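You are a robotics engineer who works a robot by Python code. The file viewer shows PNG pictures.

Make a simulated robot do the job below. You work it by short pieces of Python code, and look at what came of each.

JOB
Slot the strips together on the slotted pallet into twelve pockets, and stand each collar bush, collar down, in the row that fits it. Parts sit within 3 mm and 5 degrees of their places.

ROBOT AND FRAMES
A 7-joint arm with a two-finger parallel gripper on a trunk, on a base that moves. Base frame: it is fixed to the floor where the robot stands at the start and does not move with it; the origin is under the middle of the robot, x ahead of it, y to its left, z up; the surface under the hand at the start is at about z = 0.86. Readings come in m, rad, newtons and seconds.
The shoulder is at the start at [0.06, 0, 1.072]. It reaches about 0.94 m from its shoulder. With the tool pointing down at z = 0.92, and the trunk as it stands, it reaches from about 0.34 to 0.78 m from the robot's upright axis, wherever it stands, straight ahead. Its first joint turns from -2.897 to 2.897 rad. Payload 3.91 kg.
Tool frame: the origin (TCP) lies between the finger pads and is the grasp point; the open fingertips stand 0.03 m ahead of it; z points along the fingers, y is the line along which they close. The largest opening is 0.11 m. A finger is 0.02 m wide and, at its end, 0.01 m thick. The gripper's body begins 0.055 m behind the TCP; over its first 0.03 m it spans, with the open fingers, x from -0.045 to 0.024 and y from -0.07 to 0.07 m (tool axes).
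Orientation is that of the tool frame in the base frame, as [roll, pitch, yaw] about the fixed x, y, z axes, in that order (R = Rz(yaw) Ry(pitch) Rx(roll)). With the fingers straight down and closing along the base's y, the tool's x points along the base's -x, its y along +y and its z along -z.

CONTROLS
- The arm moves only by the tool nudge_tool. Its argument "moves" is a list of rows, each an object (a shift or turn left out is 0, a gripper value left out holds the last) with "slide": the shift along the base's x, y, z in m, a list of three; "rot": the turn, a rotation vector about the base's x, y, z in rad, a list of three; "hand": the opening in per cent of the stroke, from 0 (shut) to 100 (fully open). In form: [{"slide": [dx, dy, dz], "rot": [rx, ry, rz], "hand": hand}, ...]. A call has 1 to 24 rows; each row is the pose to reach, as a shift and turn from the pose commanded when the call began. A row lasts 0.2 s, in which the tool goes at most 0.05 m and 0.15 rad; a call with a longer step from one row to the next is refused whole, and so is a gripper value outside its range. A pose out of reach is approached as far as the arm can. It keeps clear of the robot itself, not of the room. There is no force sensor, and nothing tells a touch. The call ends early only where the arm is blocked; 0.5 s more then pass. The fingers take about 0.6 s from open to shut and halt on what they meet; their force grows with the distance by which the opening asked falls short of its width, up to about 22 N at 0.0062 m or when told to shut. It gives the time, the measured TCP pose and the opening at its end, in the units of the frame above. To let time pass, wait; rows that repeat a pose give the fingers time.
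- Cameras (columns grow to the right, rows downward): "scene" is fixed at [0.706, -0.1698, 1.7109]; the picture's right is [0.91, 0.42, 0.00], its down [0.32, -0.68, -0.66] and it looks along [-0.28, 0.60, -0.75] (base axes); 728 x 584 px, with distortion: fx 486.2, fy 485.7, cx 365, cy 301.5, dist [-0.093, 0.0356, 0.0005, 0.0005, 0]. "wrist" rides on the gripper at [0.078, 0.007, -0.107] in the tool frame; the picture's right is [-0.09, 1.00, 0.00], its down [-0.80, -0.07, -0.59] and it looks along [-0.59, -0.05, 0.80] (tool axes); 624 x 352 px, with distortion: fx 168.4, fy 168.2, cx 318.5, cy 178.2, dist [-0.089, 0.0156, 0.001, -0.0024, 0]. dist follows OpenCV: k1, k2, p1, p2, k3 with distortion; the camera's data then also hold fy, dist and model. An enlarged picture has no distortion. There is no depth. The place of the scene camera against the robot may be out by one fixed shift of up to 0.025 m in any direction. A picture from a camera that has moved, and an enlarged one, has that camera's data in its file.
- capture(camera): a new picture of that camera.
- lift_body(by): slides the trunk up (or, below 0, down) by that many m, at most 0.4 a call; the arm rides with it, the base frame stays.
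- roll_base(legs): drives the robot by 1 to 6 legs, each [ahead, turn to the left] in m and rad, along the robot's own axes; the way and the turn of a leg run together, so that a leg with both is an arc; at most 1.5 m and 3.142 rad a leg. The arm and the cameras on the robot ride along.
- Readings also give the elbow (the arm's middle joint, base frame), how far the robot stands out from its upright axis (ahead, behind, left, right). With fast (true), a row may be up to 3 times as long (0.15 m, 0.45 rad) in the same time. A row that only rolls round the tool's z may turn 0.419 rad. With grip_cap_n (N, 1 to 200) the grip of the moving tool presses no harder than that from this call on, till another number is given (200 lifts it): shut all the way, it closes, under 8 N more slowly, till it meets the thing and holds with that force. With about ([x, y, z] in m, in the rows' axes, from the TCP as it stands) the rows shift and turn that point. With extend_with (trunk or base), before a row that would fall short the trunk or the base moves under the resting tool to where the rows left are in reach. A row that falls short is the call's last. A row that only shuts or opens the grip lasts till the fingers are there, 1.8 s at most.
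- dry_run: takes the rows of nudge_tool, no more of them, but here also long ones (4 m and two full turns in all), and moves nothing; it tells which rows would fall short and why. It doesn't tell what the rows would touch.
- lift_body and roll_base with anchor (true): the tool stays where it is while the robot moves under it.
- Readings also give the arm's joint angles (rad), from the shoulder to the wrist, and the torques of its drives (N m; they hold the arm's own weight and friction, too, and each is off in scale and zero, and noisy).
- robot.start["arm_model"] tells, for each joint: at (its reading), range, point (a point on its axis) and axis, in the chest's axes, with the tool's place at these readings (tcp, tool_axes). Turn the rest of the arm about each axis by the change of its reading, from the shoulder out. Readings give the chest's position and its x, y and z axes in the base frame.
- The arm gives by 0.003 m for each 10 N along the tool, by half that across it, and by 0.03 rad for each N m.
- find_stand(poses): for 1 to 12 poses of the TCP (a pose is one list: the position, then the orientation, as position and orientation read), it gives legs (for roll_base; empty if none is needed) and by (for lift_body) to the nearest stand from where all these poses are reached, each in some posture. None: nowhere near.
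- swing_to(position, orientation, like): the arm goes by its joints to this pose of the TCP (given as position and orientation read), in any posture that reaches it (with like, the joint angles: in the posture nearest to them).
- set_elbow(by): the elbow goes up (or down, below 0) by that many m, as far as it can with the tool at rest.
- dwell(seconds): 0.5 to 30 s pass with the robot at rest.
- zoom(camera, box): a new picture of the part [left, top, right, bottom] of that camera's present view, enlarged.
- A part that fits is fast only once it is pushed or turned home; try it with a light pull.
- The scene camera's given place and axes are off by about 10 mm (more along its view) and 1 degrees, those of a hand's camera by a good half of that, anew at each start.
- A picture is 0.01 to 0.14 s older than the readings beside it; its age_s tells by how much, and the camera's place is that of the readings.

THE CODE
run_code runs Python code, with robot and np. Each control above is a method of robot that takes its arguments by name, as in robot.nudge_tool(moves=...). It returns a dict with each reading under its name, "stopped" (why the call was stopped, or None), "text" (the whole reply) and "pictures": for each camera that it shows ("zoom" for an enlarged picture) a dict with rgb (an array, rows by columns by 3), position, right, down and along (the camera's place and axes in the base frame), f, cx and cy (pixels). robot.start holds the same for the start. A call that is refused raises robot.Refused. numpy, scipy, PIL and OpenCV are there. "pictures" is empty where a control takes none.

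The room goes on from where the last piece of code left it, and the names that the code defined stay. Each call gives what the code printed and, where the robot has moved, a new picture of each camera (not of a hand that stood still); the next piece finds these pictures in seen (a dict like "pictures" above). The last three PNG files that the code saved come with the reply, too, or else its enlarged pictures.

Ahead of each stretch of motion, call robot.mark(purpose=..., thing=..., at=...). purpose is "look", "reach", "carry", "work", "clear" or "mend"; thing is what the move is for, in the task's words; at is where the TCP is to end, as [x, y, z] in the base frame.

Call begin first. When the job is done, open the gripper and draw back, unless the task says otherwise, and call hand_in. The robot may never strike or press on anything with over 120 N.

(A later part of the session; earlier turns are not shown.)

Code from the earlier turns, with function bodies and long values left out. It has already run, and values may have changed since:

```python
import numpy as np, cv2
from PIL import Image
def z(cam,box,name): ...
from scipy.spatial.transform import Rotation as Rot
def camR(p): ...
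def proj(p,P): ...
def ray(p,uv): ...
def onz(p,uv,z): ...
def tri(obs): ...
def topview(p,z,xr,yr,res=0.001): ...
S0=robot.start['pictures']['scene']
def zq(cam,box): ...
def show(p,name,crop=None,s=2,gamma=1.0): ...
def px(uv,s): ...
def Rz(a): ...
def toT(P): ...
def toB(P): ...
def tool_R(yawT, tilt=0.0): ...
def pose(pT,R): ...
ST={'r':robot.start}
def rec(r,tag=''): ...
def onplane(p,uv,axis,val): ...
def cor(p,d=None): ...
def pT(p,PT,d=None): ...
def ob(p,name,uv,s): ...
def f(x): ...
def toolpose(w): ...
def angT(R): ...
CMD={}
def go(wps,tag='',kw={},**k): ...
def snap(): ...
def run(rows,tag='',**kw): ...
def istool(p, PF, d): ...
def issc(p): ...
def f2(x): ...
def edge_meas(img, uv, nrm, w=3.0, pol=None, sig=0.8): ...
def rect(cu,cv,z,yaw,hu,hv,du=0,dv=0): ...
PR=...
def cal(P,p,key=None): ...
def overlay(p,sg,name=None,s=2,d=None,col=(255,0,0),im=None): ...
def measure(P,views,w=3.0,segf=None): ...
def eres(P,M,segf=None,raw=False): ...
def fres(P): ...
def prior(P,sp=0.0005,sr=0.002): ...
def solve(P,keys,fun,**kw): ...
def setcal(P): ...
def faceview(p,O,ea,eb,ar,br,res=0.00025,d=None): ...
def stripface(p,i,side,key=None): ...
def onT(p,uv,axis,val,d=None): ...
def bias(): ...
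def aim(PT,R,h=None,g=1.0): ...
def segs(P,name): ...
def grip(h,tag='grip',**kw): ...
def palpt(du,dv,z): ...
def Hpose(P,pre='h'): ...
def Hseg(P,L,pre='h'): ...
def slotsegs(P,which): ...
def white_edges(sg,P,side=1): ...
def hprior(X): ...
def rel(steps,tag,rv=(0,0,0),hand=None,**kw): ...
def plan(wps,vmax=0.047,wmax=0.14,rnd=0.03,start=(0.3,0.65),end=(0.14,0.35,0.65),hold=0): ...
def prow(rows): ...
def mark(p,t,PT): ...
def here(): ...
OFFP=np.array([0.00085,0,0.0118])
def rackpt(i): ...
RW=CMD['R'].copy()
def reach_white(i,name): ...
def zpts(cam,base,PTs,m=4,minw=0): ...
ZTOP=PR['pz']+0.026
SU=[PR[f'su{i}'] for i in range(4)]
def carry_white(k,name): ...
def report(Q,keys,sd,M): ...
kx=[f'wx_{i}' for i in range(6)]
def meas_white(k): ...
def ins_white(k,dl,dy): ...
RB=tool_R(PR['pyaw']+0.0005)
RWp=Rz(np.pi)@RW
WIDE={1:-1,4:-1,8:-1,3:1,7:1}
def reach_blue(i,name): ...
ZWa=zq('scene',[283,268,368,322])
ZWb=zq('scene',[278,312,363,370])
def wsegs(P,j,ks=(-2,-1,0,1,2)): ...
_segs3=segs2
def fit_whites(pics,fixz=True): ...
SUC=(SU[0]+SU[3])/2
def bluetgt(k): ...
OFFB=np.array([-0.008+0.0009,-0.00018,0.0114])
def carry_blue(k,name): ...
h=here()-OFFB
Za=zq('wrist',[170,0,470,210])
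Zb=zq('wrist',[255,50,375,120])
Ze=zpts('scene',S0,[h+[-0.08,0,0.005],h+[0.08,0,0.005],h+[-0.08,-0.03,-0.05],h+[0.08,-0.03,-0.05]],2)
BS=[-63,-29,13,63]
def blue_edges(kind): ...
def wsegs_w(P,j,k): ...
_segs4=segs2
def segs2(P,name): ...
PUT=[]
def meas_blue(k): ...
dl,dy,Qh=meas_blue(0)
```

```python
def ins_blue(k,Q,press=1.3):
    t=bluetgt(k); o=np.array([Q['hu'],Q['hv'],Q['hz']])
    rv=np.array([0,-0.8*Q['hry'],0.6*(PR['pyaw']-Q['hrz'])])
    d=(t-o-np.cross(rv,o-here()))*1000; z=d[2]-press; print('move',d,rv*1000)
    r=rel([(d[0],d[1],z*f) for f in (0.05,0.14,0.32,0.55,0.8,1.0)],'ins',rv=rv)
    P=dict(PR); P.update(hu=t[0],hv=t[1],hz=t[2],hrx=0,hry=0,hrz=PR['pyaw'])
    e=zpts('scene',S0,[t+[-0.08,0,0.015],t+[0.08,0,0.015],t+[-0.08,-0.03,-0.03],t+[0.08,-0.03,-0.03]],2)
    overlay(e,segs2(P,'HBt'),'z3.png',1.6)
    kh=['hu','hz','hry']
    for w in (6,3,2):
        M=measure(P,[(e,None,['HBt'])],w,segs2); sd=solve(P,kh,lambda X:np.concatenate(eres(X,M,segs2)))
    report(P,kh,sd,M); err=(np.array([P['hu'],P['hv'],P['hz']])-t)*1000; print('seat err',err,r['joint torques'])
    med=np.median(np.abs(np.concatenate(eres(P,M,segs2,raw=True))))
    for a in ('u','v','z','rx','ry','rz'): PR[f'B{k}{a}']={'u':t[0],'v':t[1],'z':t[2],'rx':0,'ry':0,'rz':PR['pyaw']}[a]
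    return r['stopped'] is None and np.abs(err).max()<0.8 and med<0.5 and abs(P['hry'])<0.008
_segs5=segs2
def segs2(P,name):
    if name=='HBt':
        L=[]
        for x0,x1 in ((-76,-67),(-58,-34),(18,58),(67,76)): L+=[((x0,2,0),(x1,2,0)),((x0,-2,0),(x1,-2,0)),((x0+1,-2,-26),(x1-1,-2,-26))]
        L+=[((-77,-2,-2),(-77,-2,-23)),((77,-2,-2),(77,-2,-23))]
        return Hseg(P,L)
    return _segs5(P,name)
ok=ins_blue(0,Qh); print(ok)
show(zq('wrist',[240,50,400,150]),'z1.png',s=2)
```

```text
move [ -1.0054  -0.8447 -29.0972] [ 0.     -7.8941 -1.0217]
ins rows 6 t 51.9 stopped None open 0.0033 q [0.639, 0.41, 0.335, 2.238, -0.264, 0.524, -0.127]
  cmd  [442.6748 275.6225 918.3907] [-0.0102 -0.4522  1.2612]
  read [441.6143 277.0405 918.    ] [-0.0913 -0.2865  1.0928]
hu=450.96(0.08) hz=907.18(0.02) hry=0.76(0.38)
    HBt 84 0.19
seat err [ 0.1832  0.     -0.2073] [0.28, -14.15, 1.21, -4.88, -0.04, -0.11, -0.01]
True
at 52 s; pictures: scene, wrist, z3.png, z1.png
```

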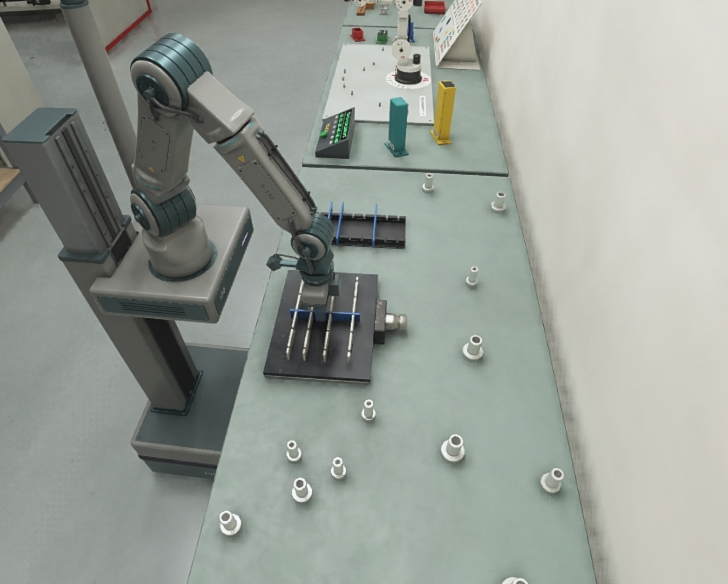

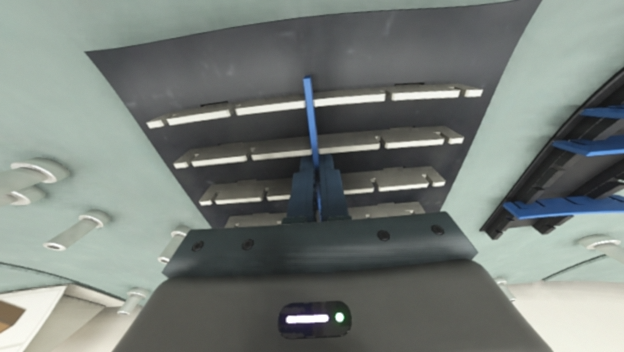

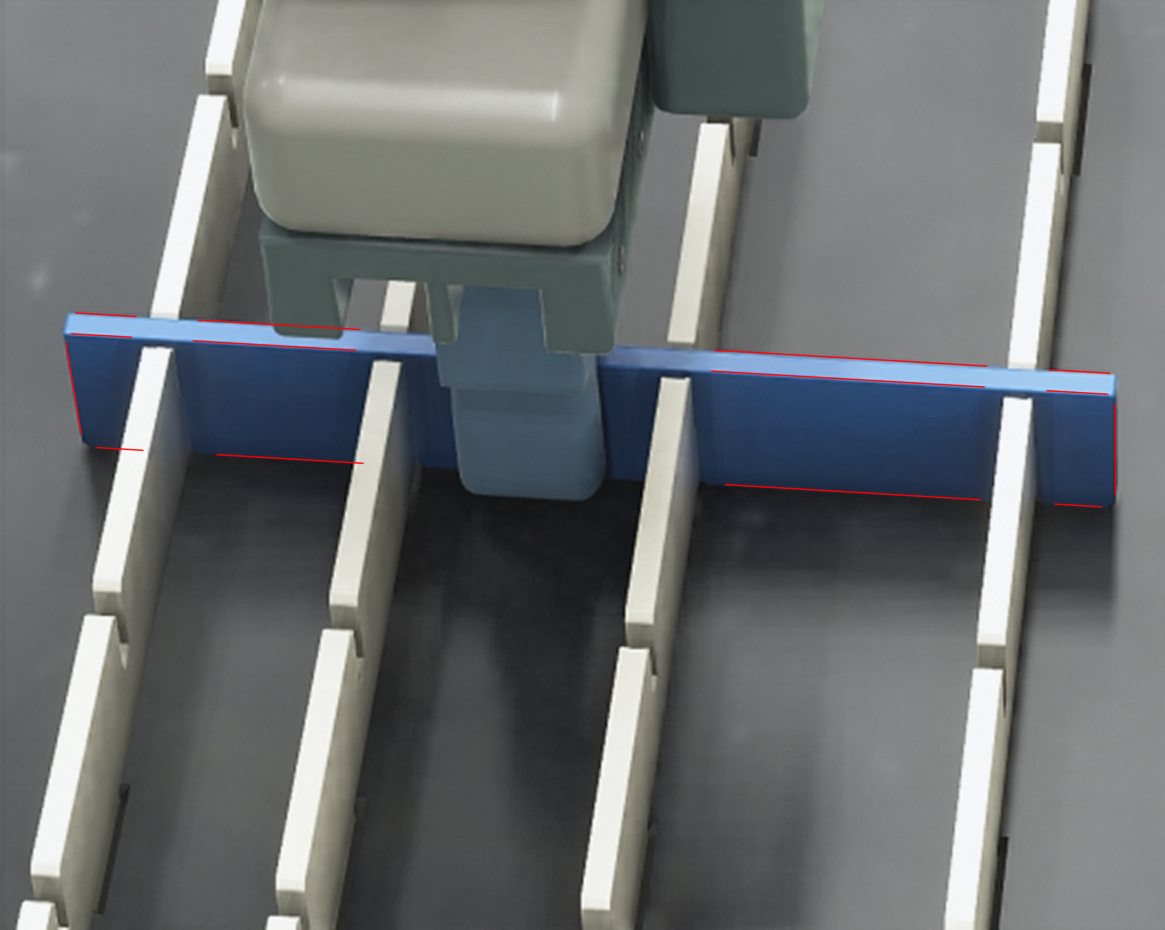

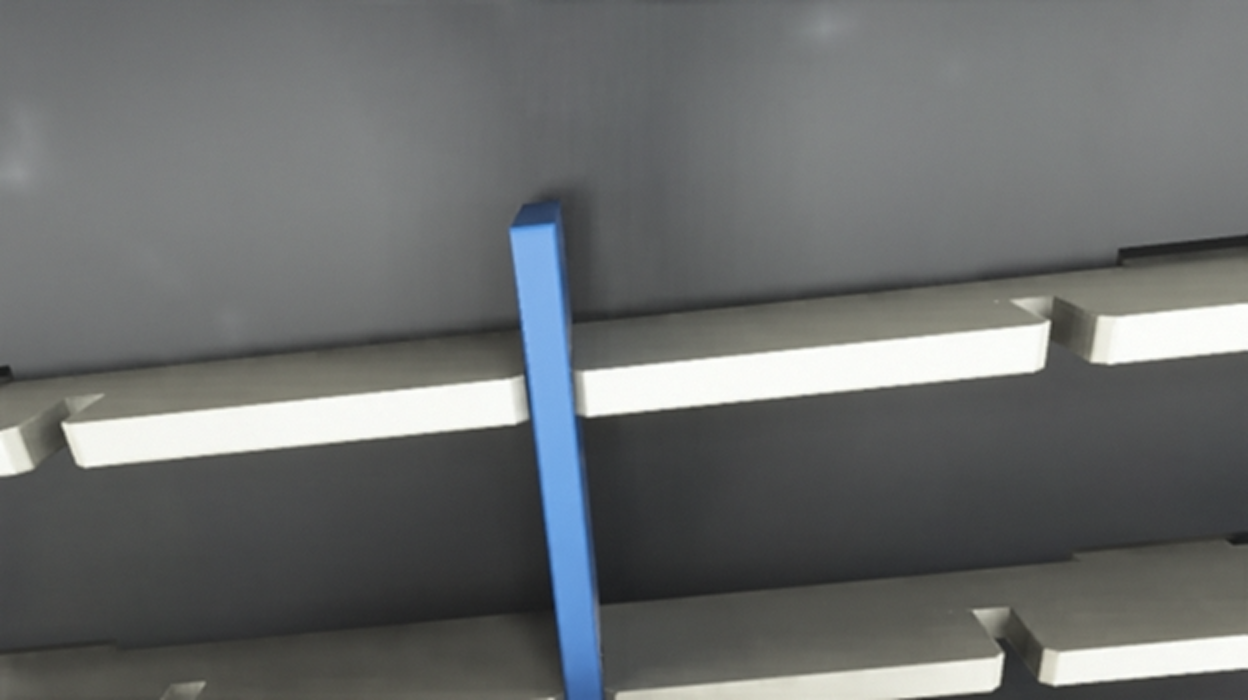

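```python
PUT.append(0)
def reach_blue(i,name):
    c=here(); sg=WIDE[i]; R=RW if sg<0 else RWp
    g=rackpt(i)+OFFP+np.array([0.00018,-0.008,0])*sg+[0.0002,0,0]; zt=0.964
    mark('reach',name,g)
    rows=plan([([c[0],c[1],zt],CMD['R']),([g[0],g[1],zt-0.004],R),(g,R)],rnd=0.02,start=(0.35,0.5))
    t=robot.dry_run(moves=rows)['text']; assert t.startswith('every'),t
    return run(rows,'reach%d'%i)
mark('clear','first blue strip',here()); grip(18,'open')
reach_blue(4,'second blue strip')
show(zq('wrist',[265,130,375,192]),'z1.png',s=1.5)
ZWa=zq('scene',[283,268,368,322]);ZWb=zq('scene',[278,312,363,370])
def wsegs(P,j):
    L=[]
    for a0 in (-95,-45,5,55): L+=[((-2.03,a0+2,0),(-2.03,a0+38,0)),((2,a0+2,0),(2,a0+38,0))]
    for k in range(-2,3):
        if k not in PUT:
            for e in (-2.2,2.2): L+=[((-1.6,k*50+e,-1.5),(1.6,k*50+e,-1.5))]*2
    L+=[((-2,-114,-26),(2,-114,-26))]*3+[((-1.6,-114,-1.5),(1.6,-114,-1.5))]*2
    return Hseg(P,L,f'W{j}')
def fit_whites(pics):
    for j in range(4):
        t=palpt(SU[j],0,ZTOP); PR[f'W{j}ry']=0.0
        ks=[f'W{j}{a}' for a in ('u','v','rz')]
        for w in (4,2.5,2):
            M=measure(PR,[(p,None,[f'W{j}']) for p in pics],w,segs2); sd=solve(PR,ks,lambda X:np.concatenate(eres(X,M,segs2)))
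        print(j,'off',(np.array([PR[f'W{j}u'],PR[f'W{j}v']])-t[:2])*1000,PR[f'W{j}rz']*1000,np.median(np.abs(np.concatenate(eres(PR,M,segs2,raw=True)))))
fit_whites([ZWa,ZWb])
show(zq('scene',[262,268,380,385]),'z2.png',s=1.5)
```

```text
open rows 1 t 52.5 stopped None open 0.0191 q [0.639, 0.41, 0.335, 2.239, -0.264, 0.522, -0.127]
  cmd  [442.6748 275.6225 918.3907] [-0.0102 -0.4522  1.2612]
  read [441.5209 277.0763 917.9   ] [-0.0913 -0.2865  1.0928]
reach4 rows 16 t 56.1 stopped None open 0.0191 q [-0.368, 0.468, 0.185, 2.14, -0.15, 0.546, 2.197]
  cmd  [442.7053 614.7933 910.5   ] [  0.       0.     -88.6517]
  read [440.5516 617.2156 911.1   ] [ -0.0913   0.2292 -88.4138]
0 off [ 0.1657 -0.0375] 23.12877043863303 0.14964776742450536
1 off [-0.0097 -0.0172] 23.891187849022955 0.15137342755777503
2 off [ 0.1142 -0.016 ] 24.188640539174187 0.1447229248563039
3 off [ 0.088 -0.088] 24.532155360673926 0.18357475392278336
at 56 s; pictures: scene, wrist, z1.png, z2.png
```

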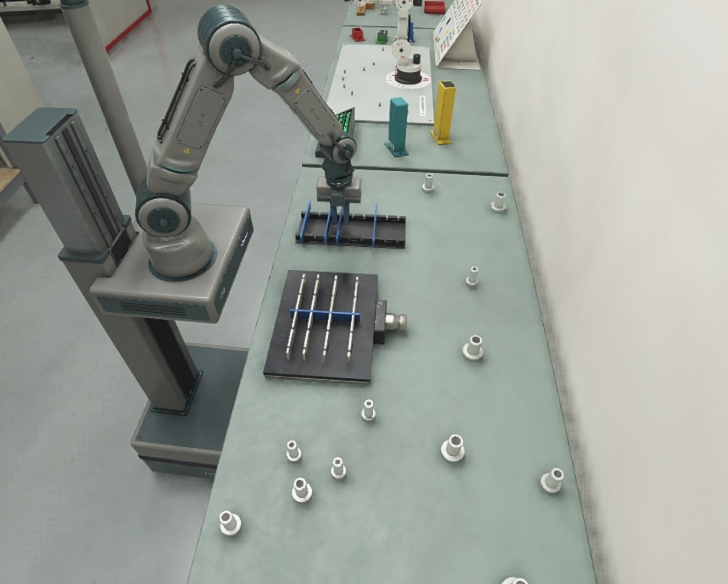

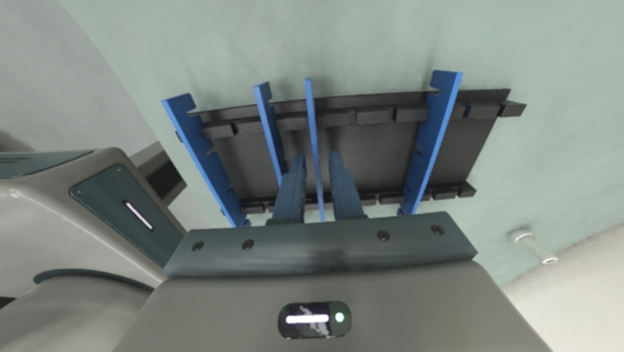

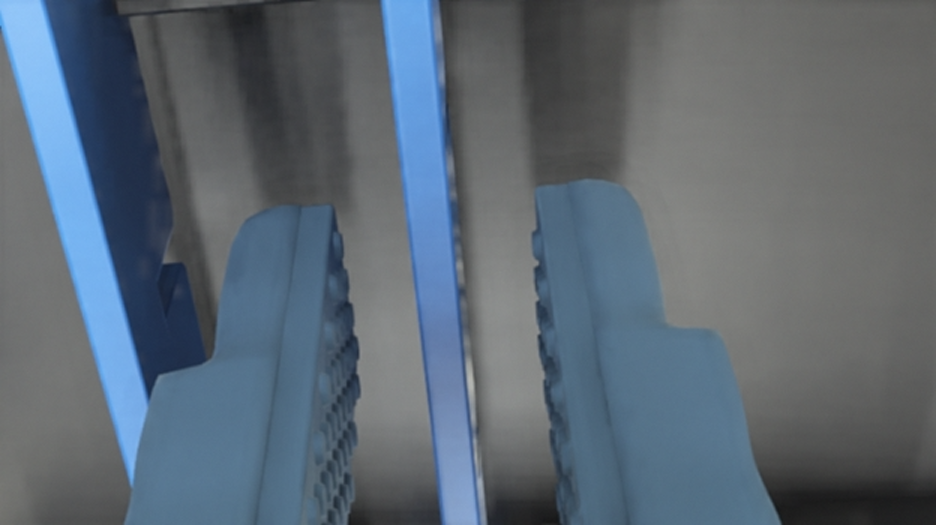

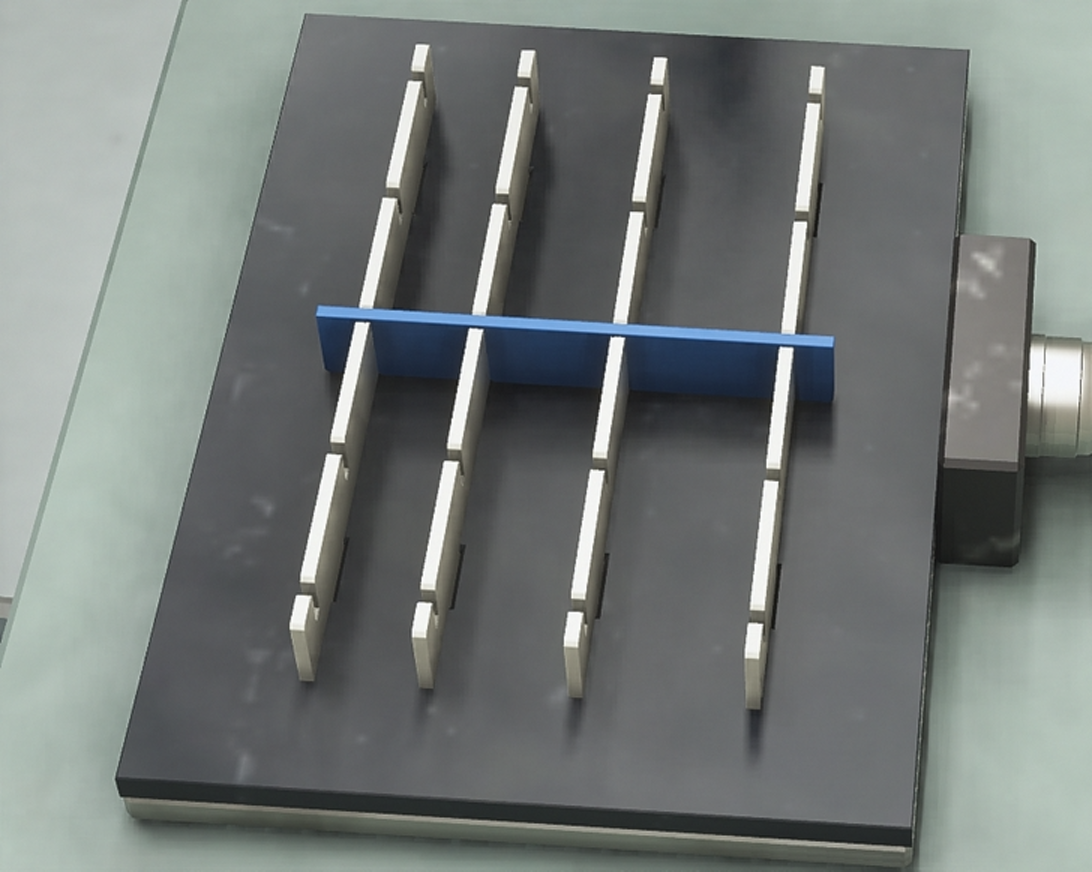

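```python
def bluetgt(k):
    U=np.array([[PR[f'W{j}u']-k*0.05*np.sin(PR[f'W{j}rz']),PR[f'W{j}v']+k*0.05] for j in range(4)])
    nom=np.array([palpt(SU[j],k*0.05,0)[:2] for j in range(4)])
    return palpt(SUC,k*0.05,ZTOP)+np.r_[(U-nom).mean(0),0]
for a,v in zip('uv',bluetgt(0)[:2]): PR['B0'+a]=v
OFFB=np.array([-0.0080,-0.0009,0.012]); RB=Rot.from_rotvec(toB([0,-0.005,0])).as_matrix()@tool_R(PR['pyaw'])
carry_blue(-1,'second blue strip'); dl,dy,Qh=meas_blue(-1)
```

```text
grip rows 1 t 56.7 stopped None open 0.0032 q [-0.368, 0.468, 0.183, 2.14, -0.15, 0.546, 2.197]
  cmd  [442.7053 614.7933 910.5   ] [  0.       0.     -88.6517]
  read [440.7383 617.144  911.    ] [ -0.0913   0.2292 -88.4138]
carry rows 15 t 60.1 stopped None open 0.0032 q [0.737, 0.379, 0.318, 2.147, -0.194, 0.642, -0.312]
  cmd  [443.9501 225.4629 949.3879] [-0.0065 -0.2864  1.291 ]
  read [443.055  225.8223 949.6   ] [ 0.034  -0.0573  1.2074]
  cam  [444.3269 225.7769 948.5401] [ 0.0184 -0.1048  1.2291]
wx_0=-1.04(0.09) wx_1=-0.69(0.12) wx_2=-0.58(0.05) wx_3=-3.41(0.81) wx_4=0.67(0.49) wx_5=-0.04(0.24)
    pal 49 0.30 | X0-1 28 0.05 | X1-1 24 0.22 | X2-1 7 0.34 | X0-1 78 0.12 | X1-1 72 0.25 | X2-1 28 0.35 | B0 40 0.10 | X0-1 64 0.20 | X1-1 61 0.23
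hu=453.33(0.02) hv=225.07(0.06) hz=937.84(0.08) hrx=2.37(1.40) hry=-2.50(1.37) hrz=20.43(1.10)
    HBw 37 0.40 | HBs 112 0.17
delta [ -1.3847   1.297  -30.4512] dyaw 2.1071666569905596
at 60 s; pictures: scene, wrist, z1.png, z2.png, z3.png
```

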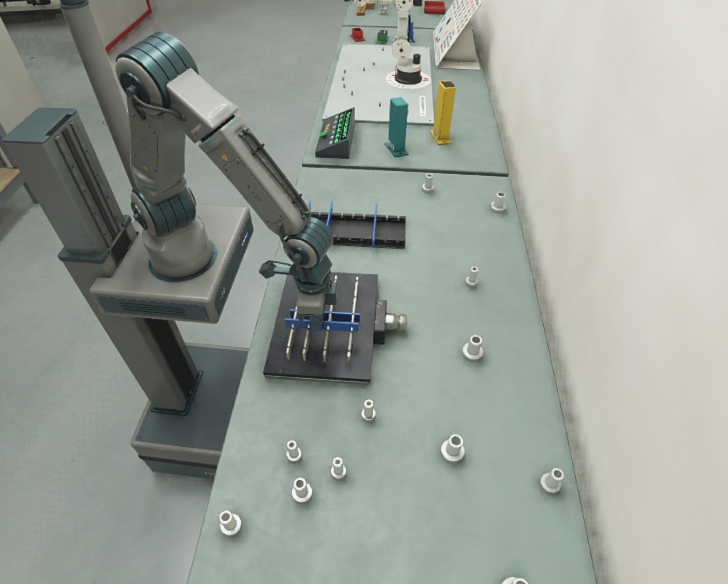

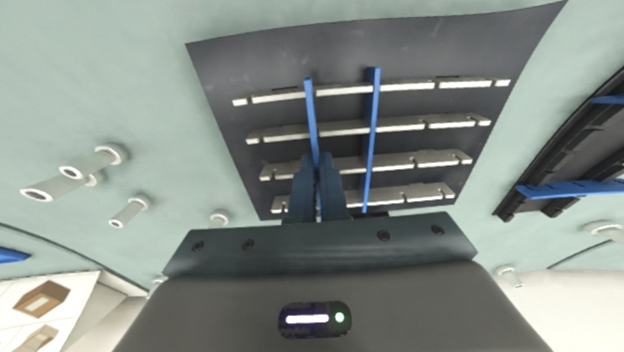

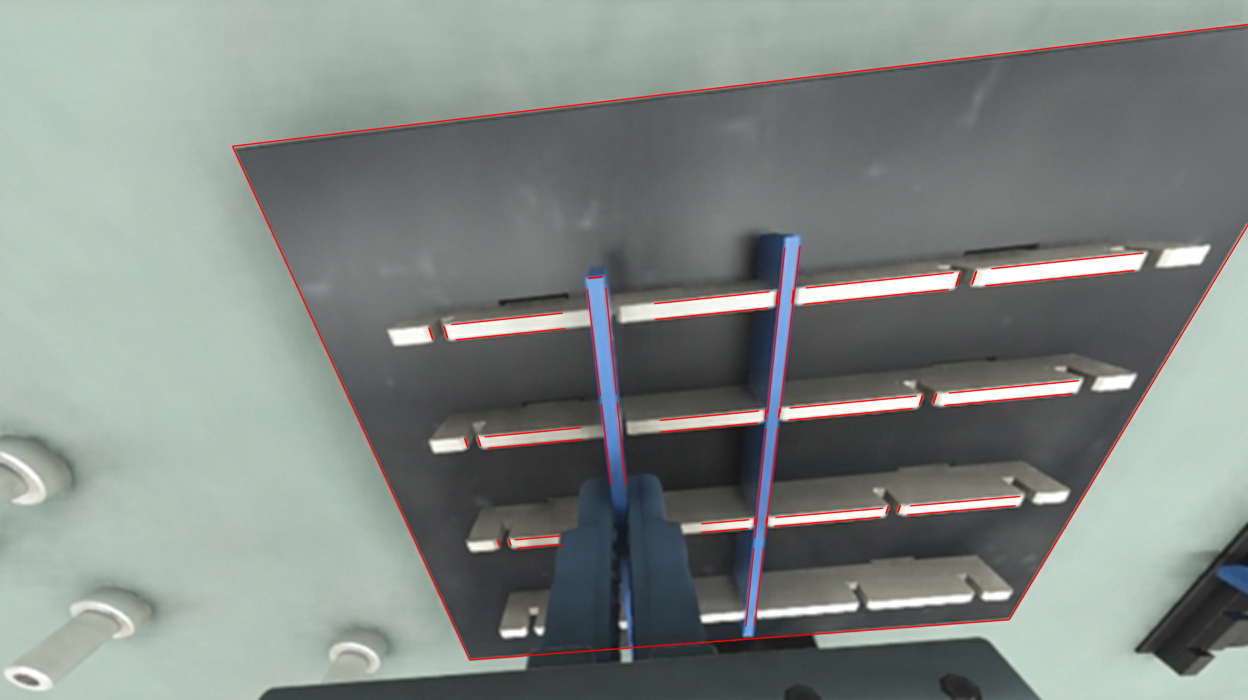

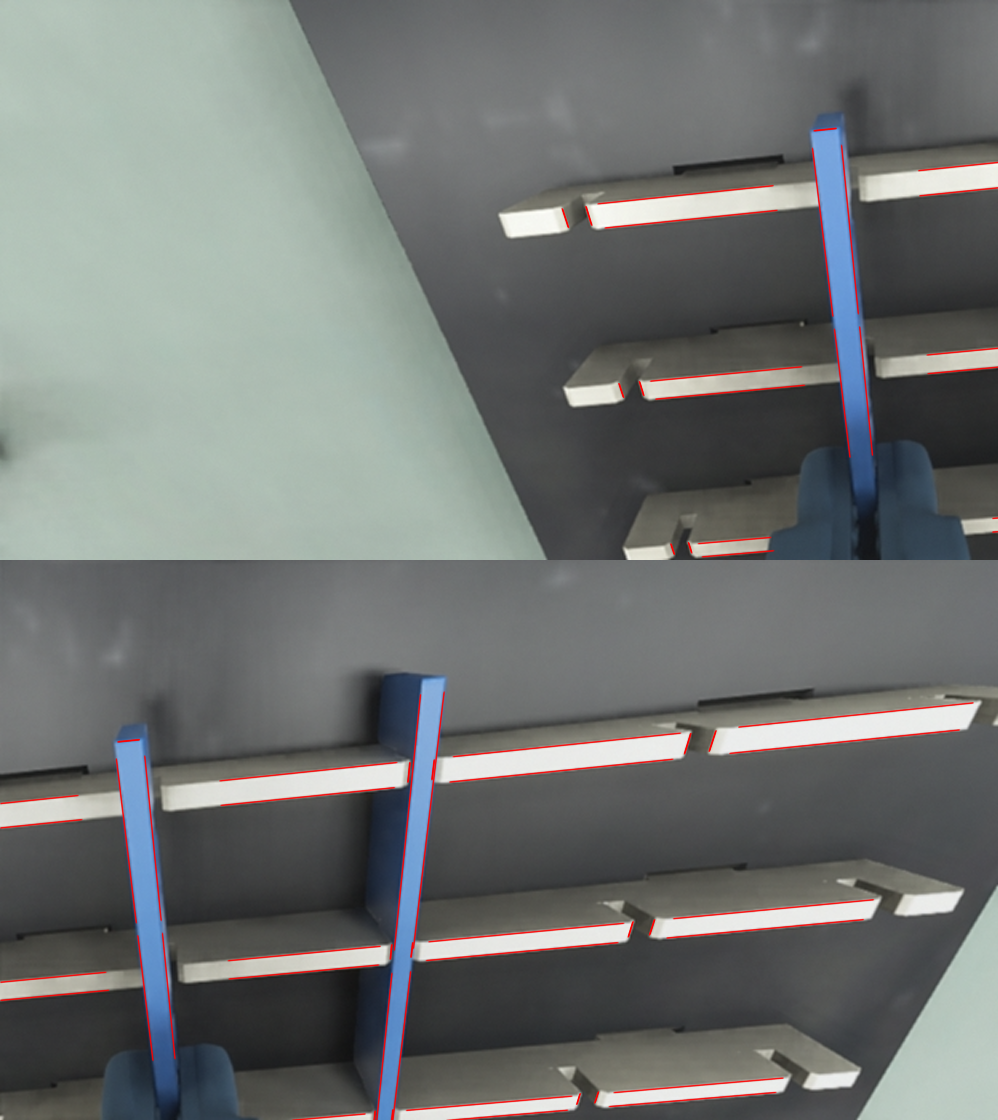

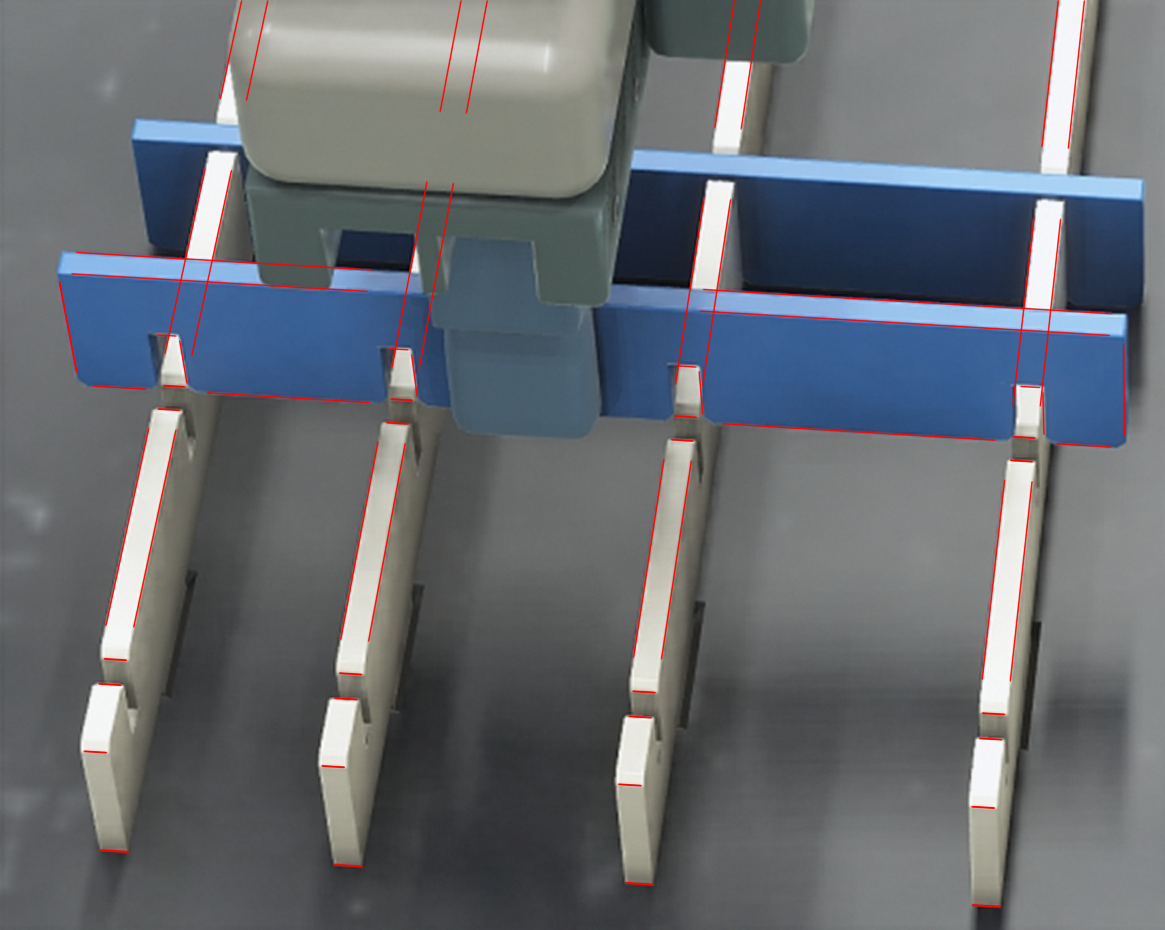

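```python
ok=ins_blue(-1,Qh); print(ok)
if ok:
    PUT.append(-1)
    mark('clear','second blue strip',here()); grip(18,'open')
    reach_blue(1,'third blue strip')
    show(zq('wrist',[265,130,375,192]),'z1.png',s=1.5)
    fit_whites([zq('scene',[283,268,368,322]),zq('scene',[278,312,363,370])])
```

```text
move [ -1.3621   1.2851 -30.4324] [0.     1.9969 1.2643]
ins rows 6 t 61.5 stopped None open 0.0038 q [0.703, 0.44, 0.286, 2.168, -0.232, 0.562, -0.279]
  cmd  [442.588  226.748  917.6554] [-0.0038 -0.172   1.3635]
  read [441.632  227.9753 918.7   ] [-0.034   0.0573  1.4366]
hu=452.03(0.08) hz=908.42(0.02) hry=-8.69(0.37)
    HBt 80 0.13
seat err [0.0816 0.     1.0352] [0.33, -12.51, 1.13, -4.47, -0.05, 0.1, -0.07]
False
at 62 s; pictures: scene, wrist, z3.png
```

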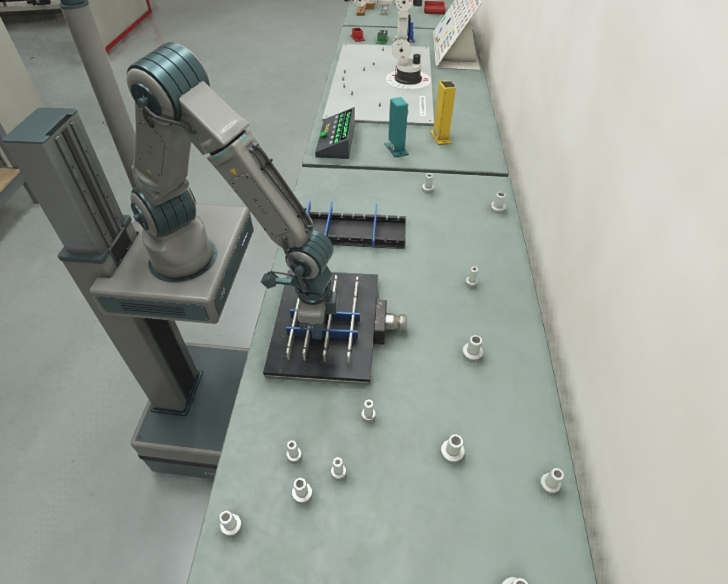

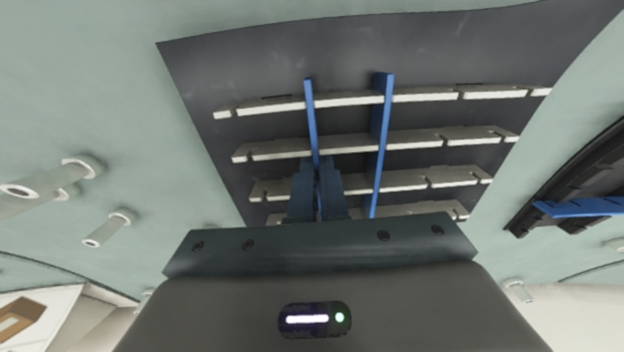

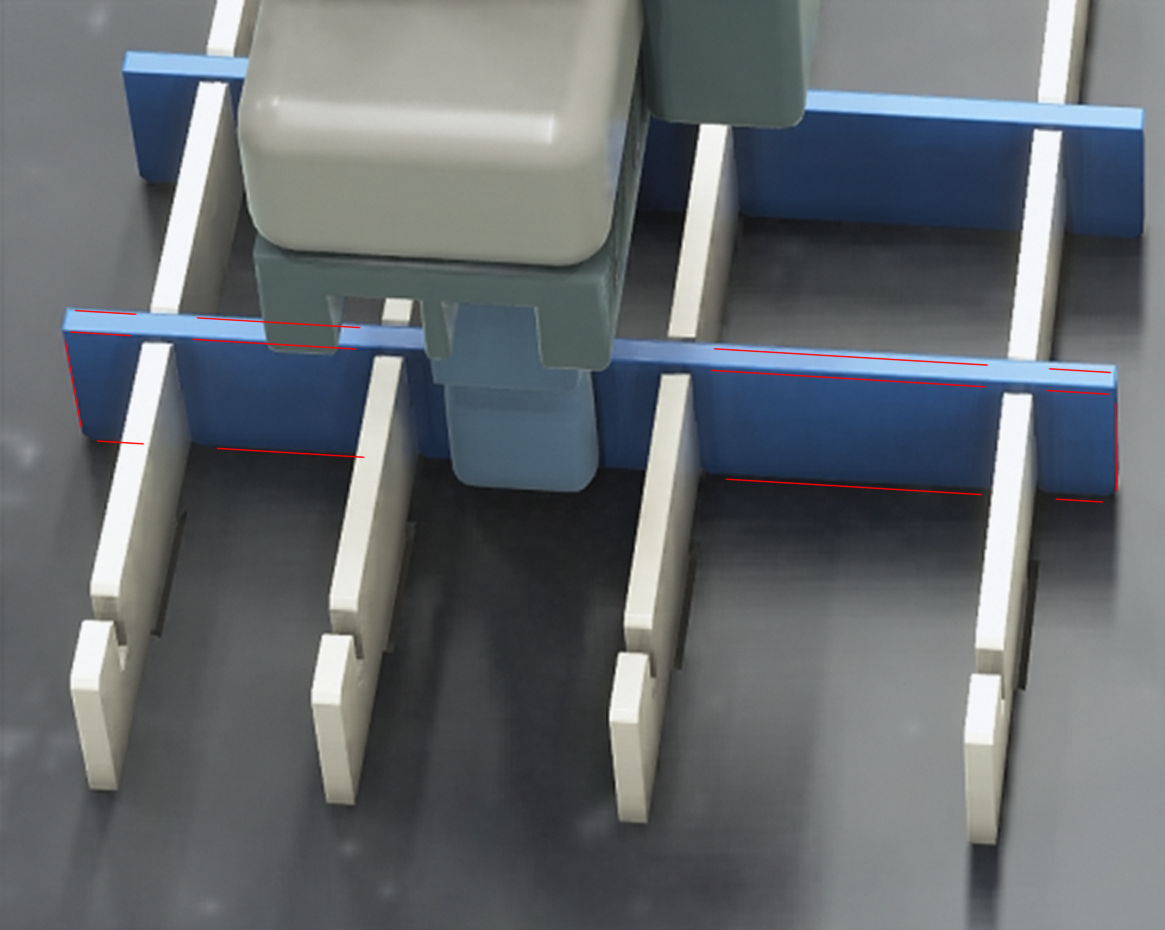

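```python
Pb=dict(PR)
Ze=zq('scene',[278,312,363,370])
Q=dict(PR)
for j in range(4):
    ks=[f'W{j}v',f'W{j}u']
    sf=lambda P,n:Hseg(P,[((-1.6,-100+e,-1.5),(1.6,-100+e,-1.5)) for e in (-2.2,2.2)]+[((-2,-114,-26),(2,-114,-26)),((-1.6,-114,-1.5),(1.6,-114,-1.5)),((-2.03,-95,0),(-2.03,-58,0)),((2,-95,0),(2,-58,0))],f'W{j}')
    for w in (5,3):
        M=measure(Q,[(Ze,None,['W'])],w,sf); solve(Q,ks,lambda X:np.concatenate(eres(X,M,sf)))
    print(j,[(Q[k]-PR[k])*1000 for k in ks])
show(zq('wrist',[250,60,410,160]),'z1.png',s=2)
t=bluetgt(-1)
show(zpts('scene',S0,[t+[0.0,0,0.01],t+[0.08,0.06,0.01],t+[0.0,-0.02,-0.03],t+[0.08,-0.02,-0.03]],2),'z2.png',s=2)
```

```text
0 [np.float64(0.3109692538874609), np.float64(-0.02153963003825865)]
1 [np.float64(0.39105208433043437), np.float64(0.09184812937129694)]
2 [np.float64(0.4072701801896006), np.float64(-0.0849713346039449)]
3 [np.float64(0.4866149801827646), np.float64(-0.2868490753048514)]
at 62 s; pictures: z1.png, z2.png
```

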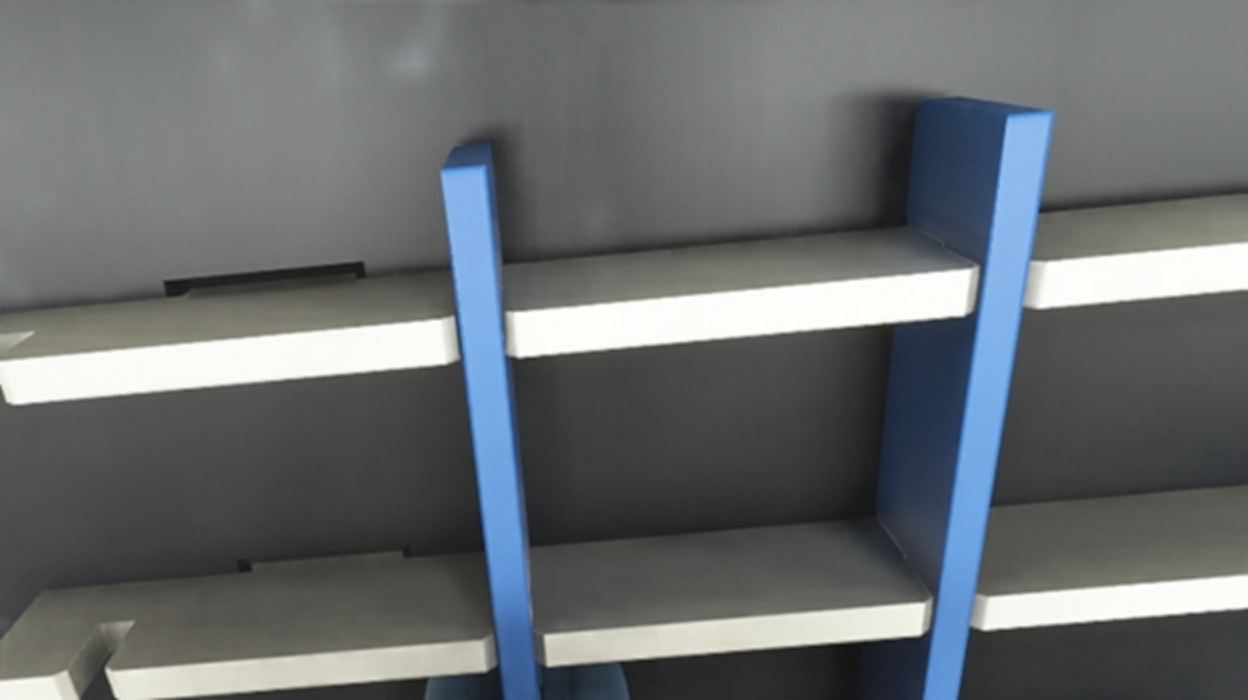

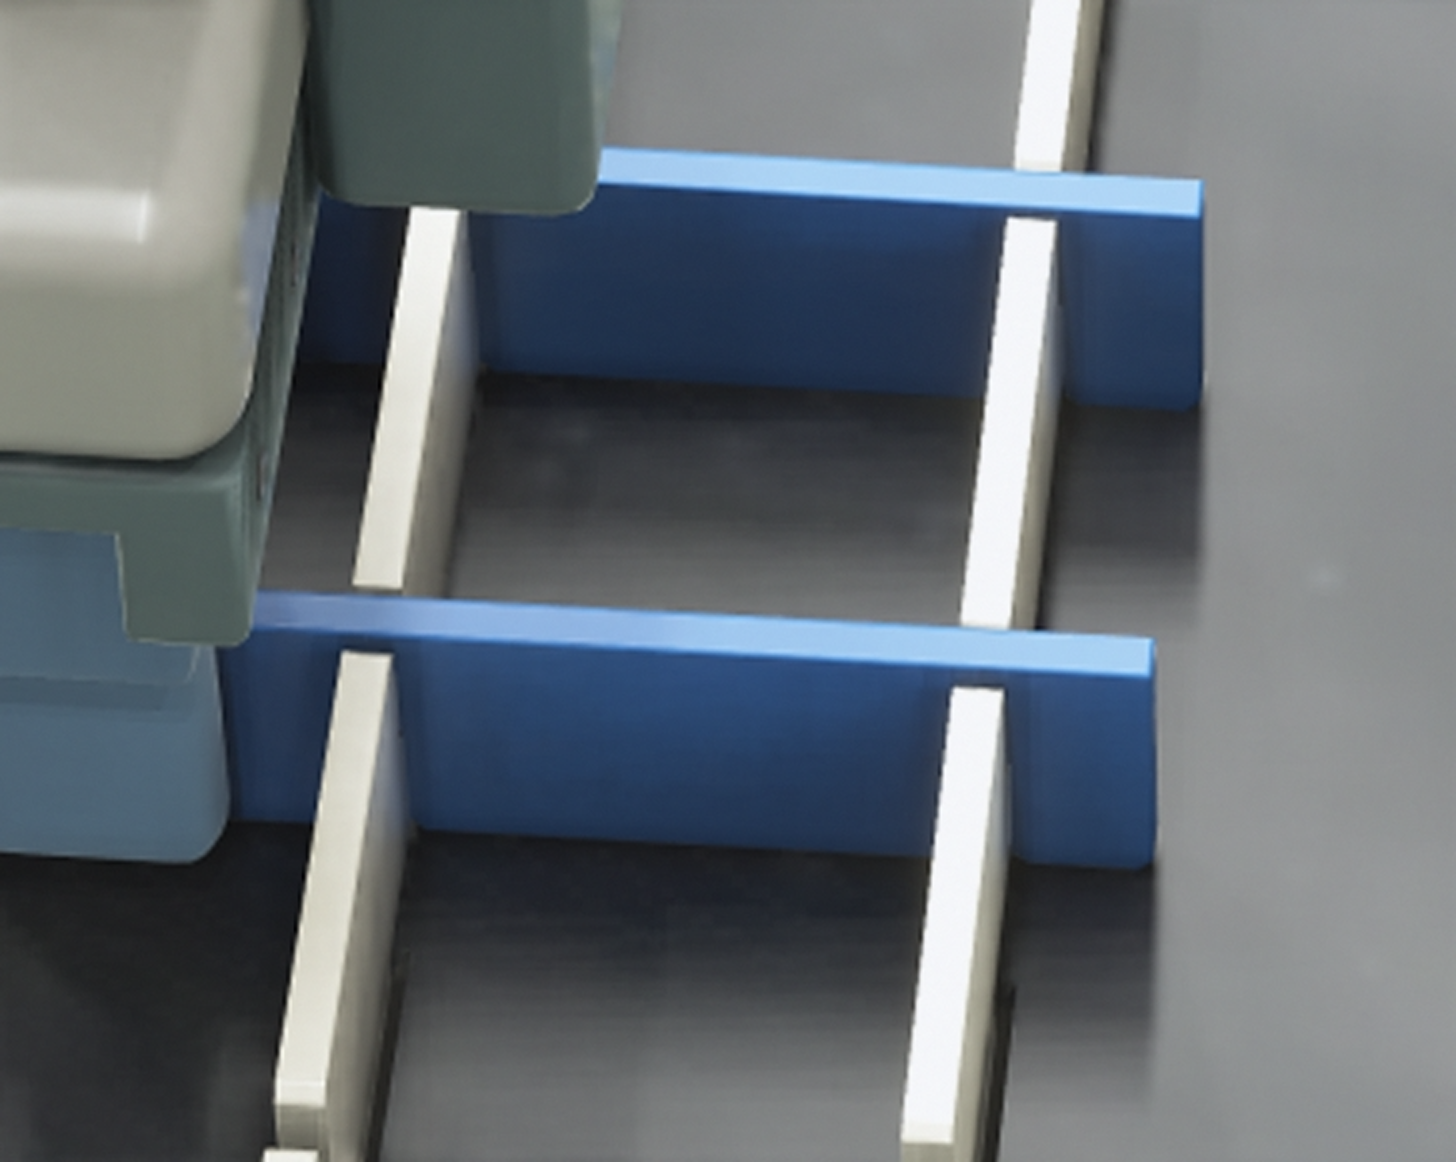

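```python
PUT.append(-1)
mark('clear','second blue strip',here()); grip(18,'open')
reach_blue(1,'third blue strip')
show(zq('wrist',[265,130,375,192]),'z1.png',s=1.5)
def check_grid():
    pics=[zq('scene',[283,268,368,322]),zq('scene',[278,312,363,370])]
    fit_whites(pics)
    for k in PUT:
        t=bluetgt(k); P=dict(PR); P.update(hu=t[0],hv=t[1],hz=t[2],hrx=0,hry=0,hrz=PR['pyaw']); kh=['hu','hz','hry']
        for w in (5,3,2):
            M=measure(P,[(p,None,['HBt']) for p in pics],w,segs2); sd=solve(P,kh,lambda X:np.concatenate(eres(X,M,segs2)))
        print('blue',k,(np.array([P['hu'],P['hv'],P['hz']])-t)*1000,P['hry']*1000)
        for a in ('u','v','z','rx','ry','rz'): PR[f'B{k}{a}']={'u':t[0],'v':t[1],'z':t[2],'rx':0,'ry':0,'rz':PR['pyaw']}[a]
    show(zq('scene',[275,268,375,372]),'z2.png',s=1.6)
check_grid()
```

```text
open rows 1 t 62.1 stopped None open 0.0193 q [0.702, 0.443, 0.284, 2.168, -0.234, 0.56, -0.278]
  cmd  [442.588  226.748  917.6554] [-0.0038 -0.172   1.3635]
  read [442.4789 228.5071 917.6   ] [-0.034   0.1719  1.4366]
reach1 rows 16 t 65.6 stopped None open 0.0193 q [-0.365, 0.346, 0.323, 2.389, -0.251, 0.435, 2.433]
  cmd  [349.6595 612.6998 910.5   ] [ -0.       0.     -88.6517]
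  read [348.3535 613.9388 910.8   ] [  0.0913   0.2292 -88.4138]
0 off [0.1098 0.3563] 23.403762074551114 0.17901939126955121
1 off [0.0881 0.4633] 23.979772613682993 0.1605770882684304
2 off [0.0708 0.4627] 23.684525136234075 0.17819691700414184
3 off [-0.0765  0.492 ] 23.015819317381467 0.22476928425179343
blue 0 [-0.0265  0.     -0.1451] -2.6209898401083134
blue -1 [-0.0834  0.      0.0916] -1.6693596670584943
at 66 s; pictures: scene, wrist, z1.png, z2.png
```

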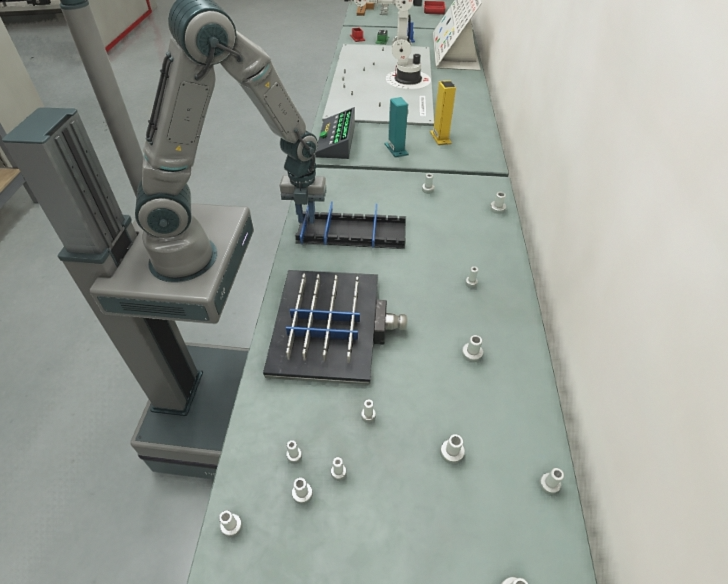

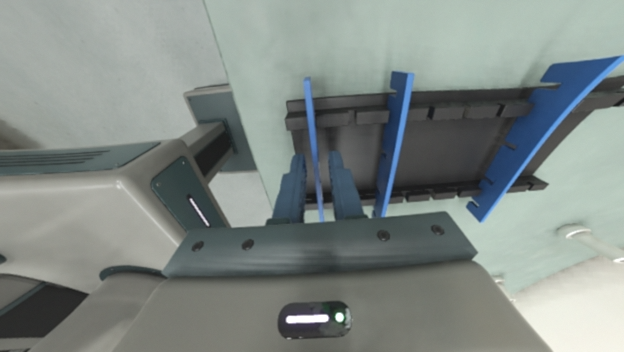

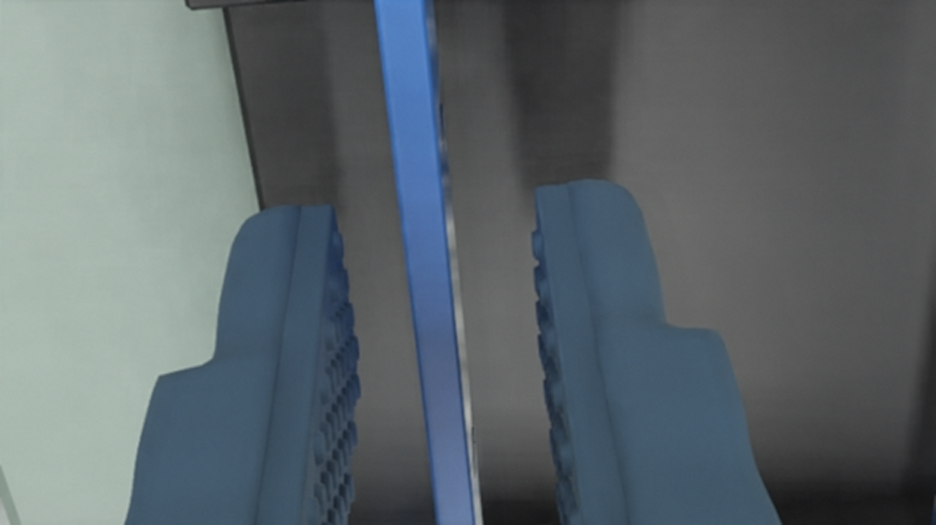

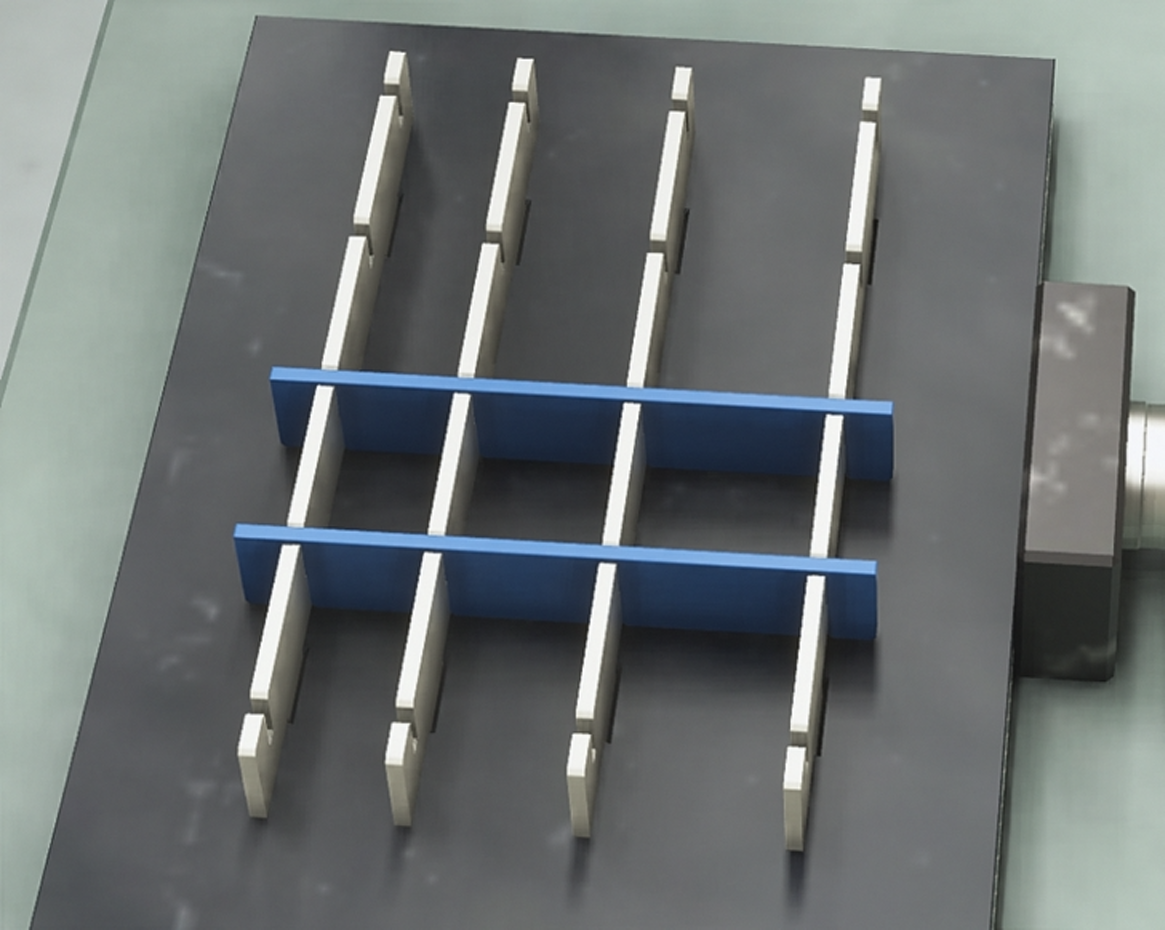

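```python
OFFB=np.array([-0.0088,-0.0003,0.0117]); RB=Rot.from_rotvec(toB([0,-0.004,0])).as_matrix()@tool_R(PR['pyaw'])
carry_blue(-2,'third blue strip'); dl,dy,Qh=meas_blue(-2)
```

```text
grip rows 1 t 66.6 stopped None open 0.0037 q [-0.365, 0.344, 0.321, 2.389, -0.251, 0.433, 2.433]
  cmd  [349.6595 612.6998 910.5   ] [ -0.       0.     -88.6517]
  read [348.3535 613.9388 910.9   ] [  0.0913   0.2292 -88.4138]
carry rows 15 t 70.0 stopped None open 0.0037 q [0.796, 0.422, 0.276, 2.07, -0.176, 0.674, -0.436]
  cmd  [444.2638 176.5461 949.0879] [-0.0052 -0.2291  1.291 ]
  read [441.9591 178.0415 948.1   ] [ 0.034  -0.0573  1.4366]
  cam  [443.8852 178.5823 948.8147] [ 0.1453 -0.0235  1.3983]
wx_0=-1.81(0.10) wx_1=-0.49(0.13) wx_2=-0.51(0.10) wx_3=1.01(0.89) wx_4=1.61(0.68) wx_5=0.06(0.33)
    pal 43 0.34 | X0-2 8 0.06 | X1-2 7 0.22 | X0-2 68 0.17 | X1-2 70 0.29 | X2-2 38 0.33 | B0 44 0.40 | B-1 38 0.21 | X0-2 40 0.08 | X1-2 40 0.20
hu=452.53(0.02) hv=177.33(0.06) hz=937.81(0.09) hrx=3.77(1.66) hry=0.50(1.47) hrz=24.67(1.09)
    HBw 37 0.44 | HBs 109 0.18
delta [  0.53    -0.4863 -30.4204] dyaw -2.1325787564153362
at 70 s; pictures: scene, wrist, z1.png, z2.png, z3.png
```

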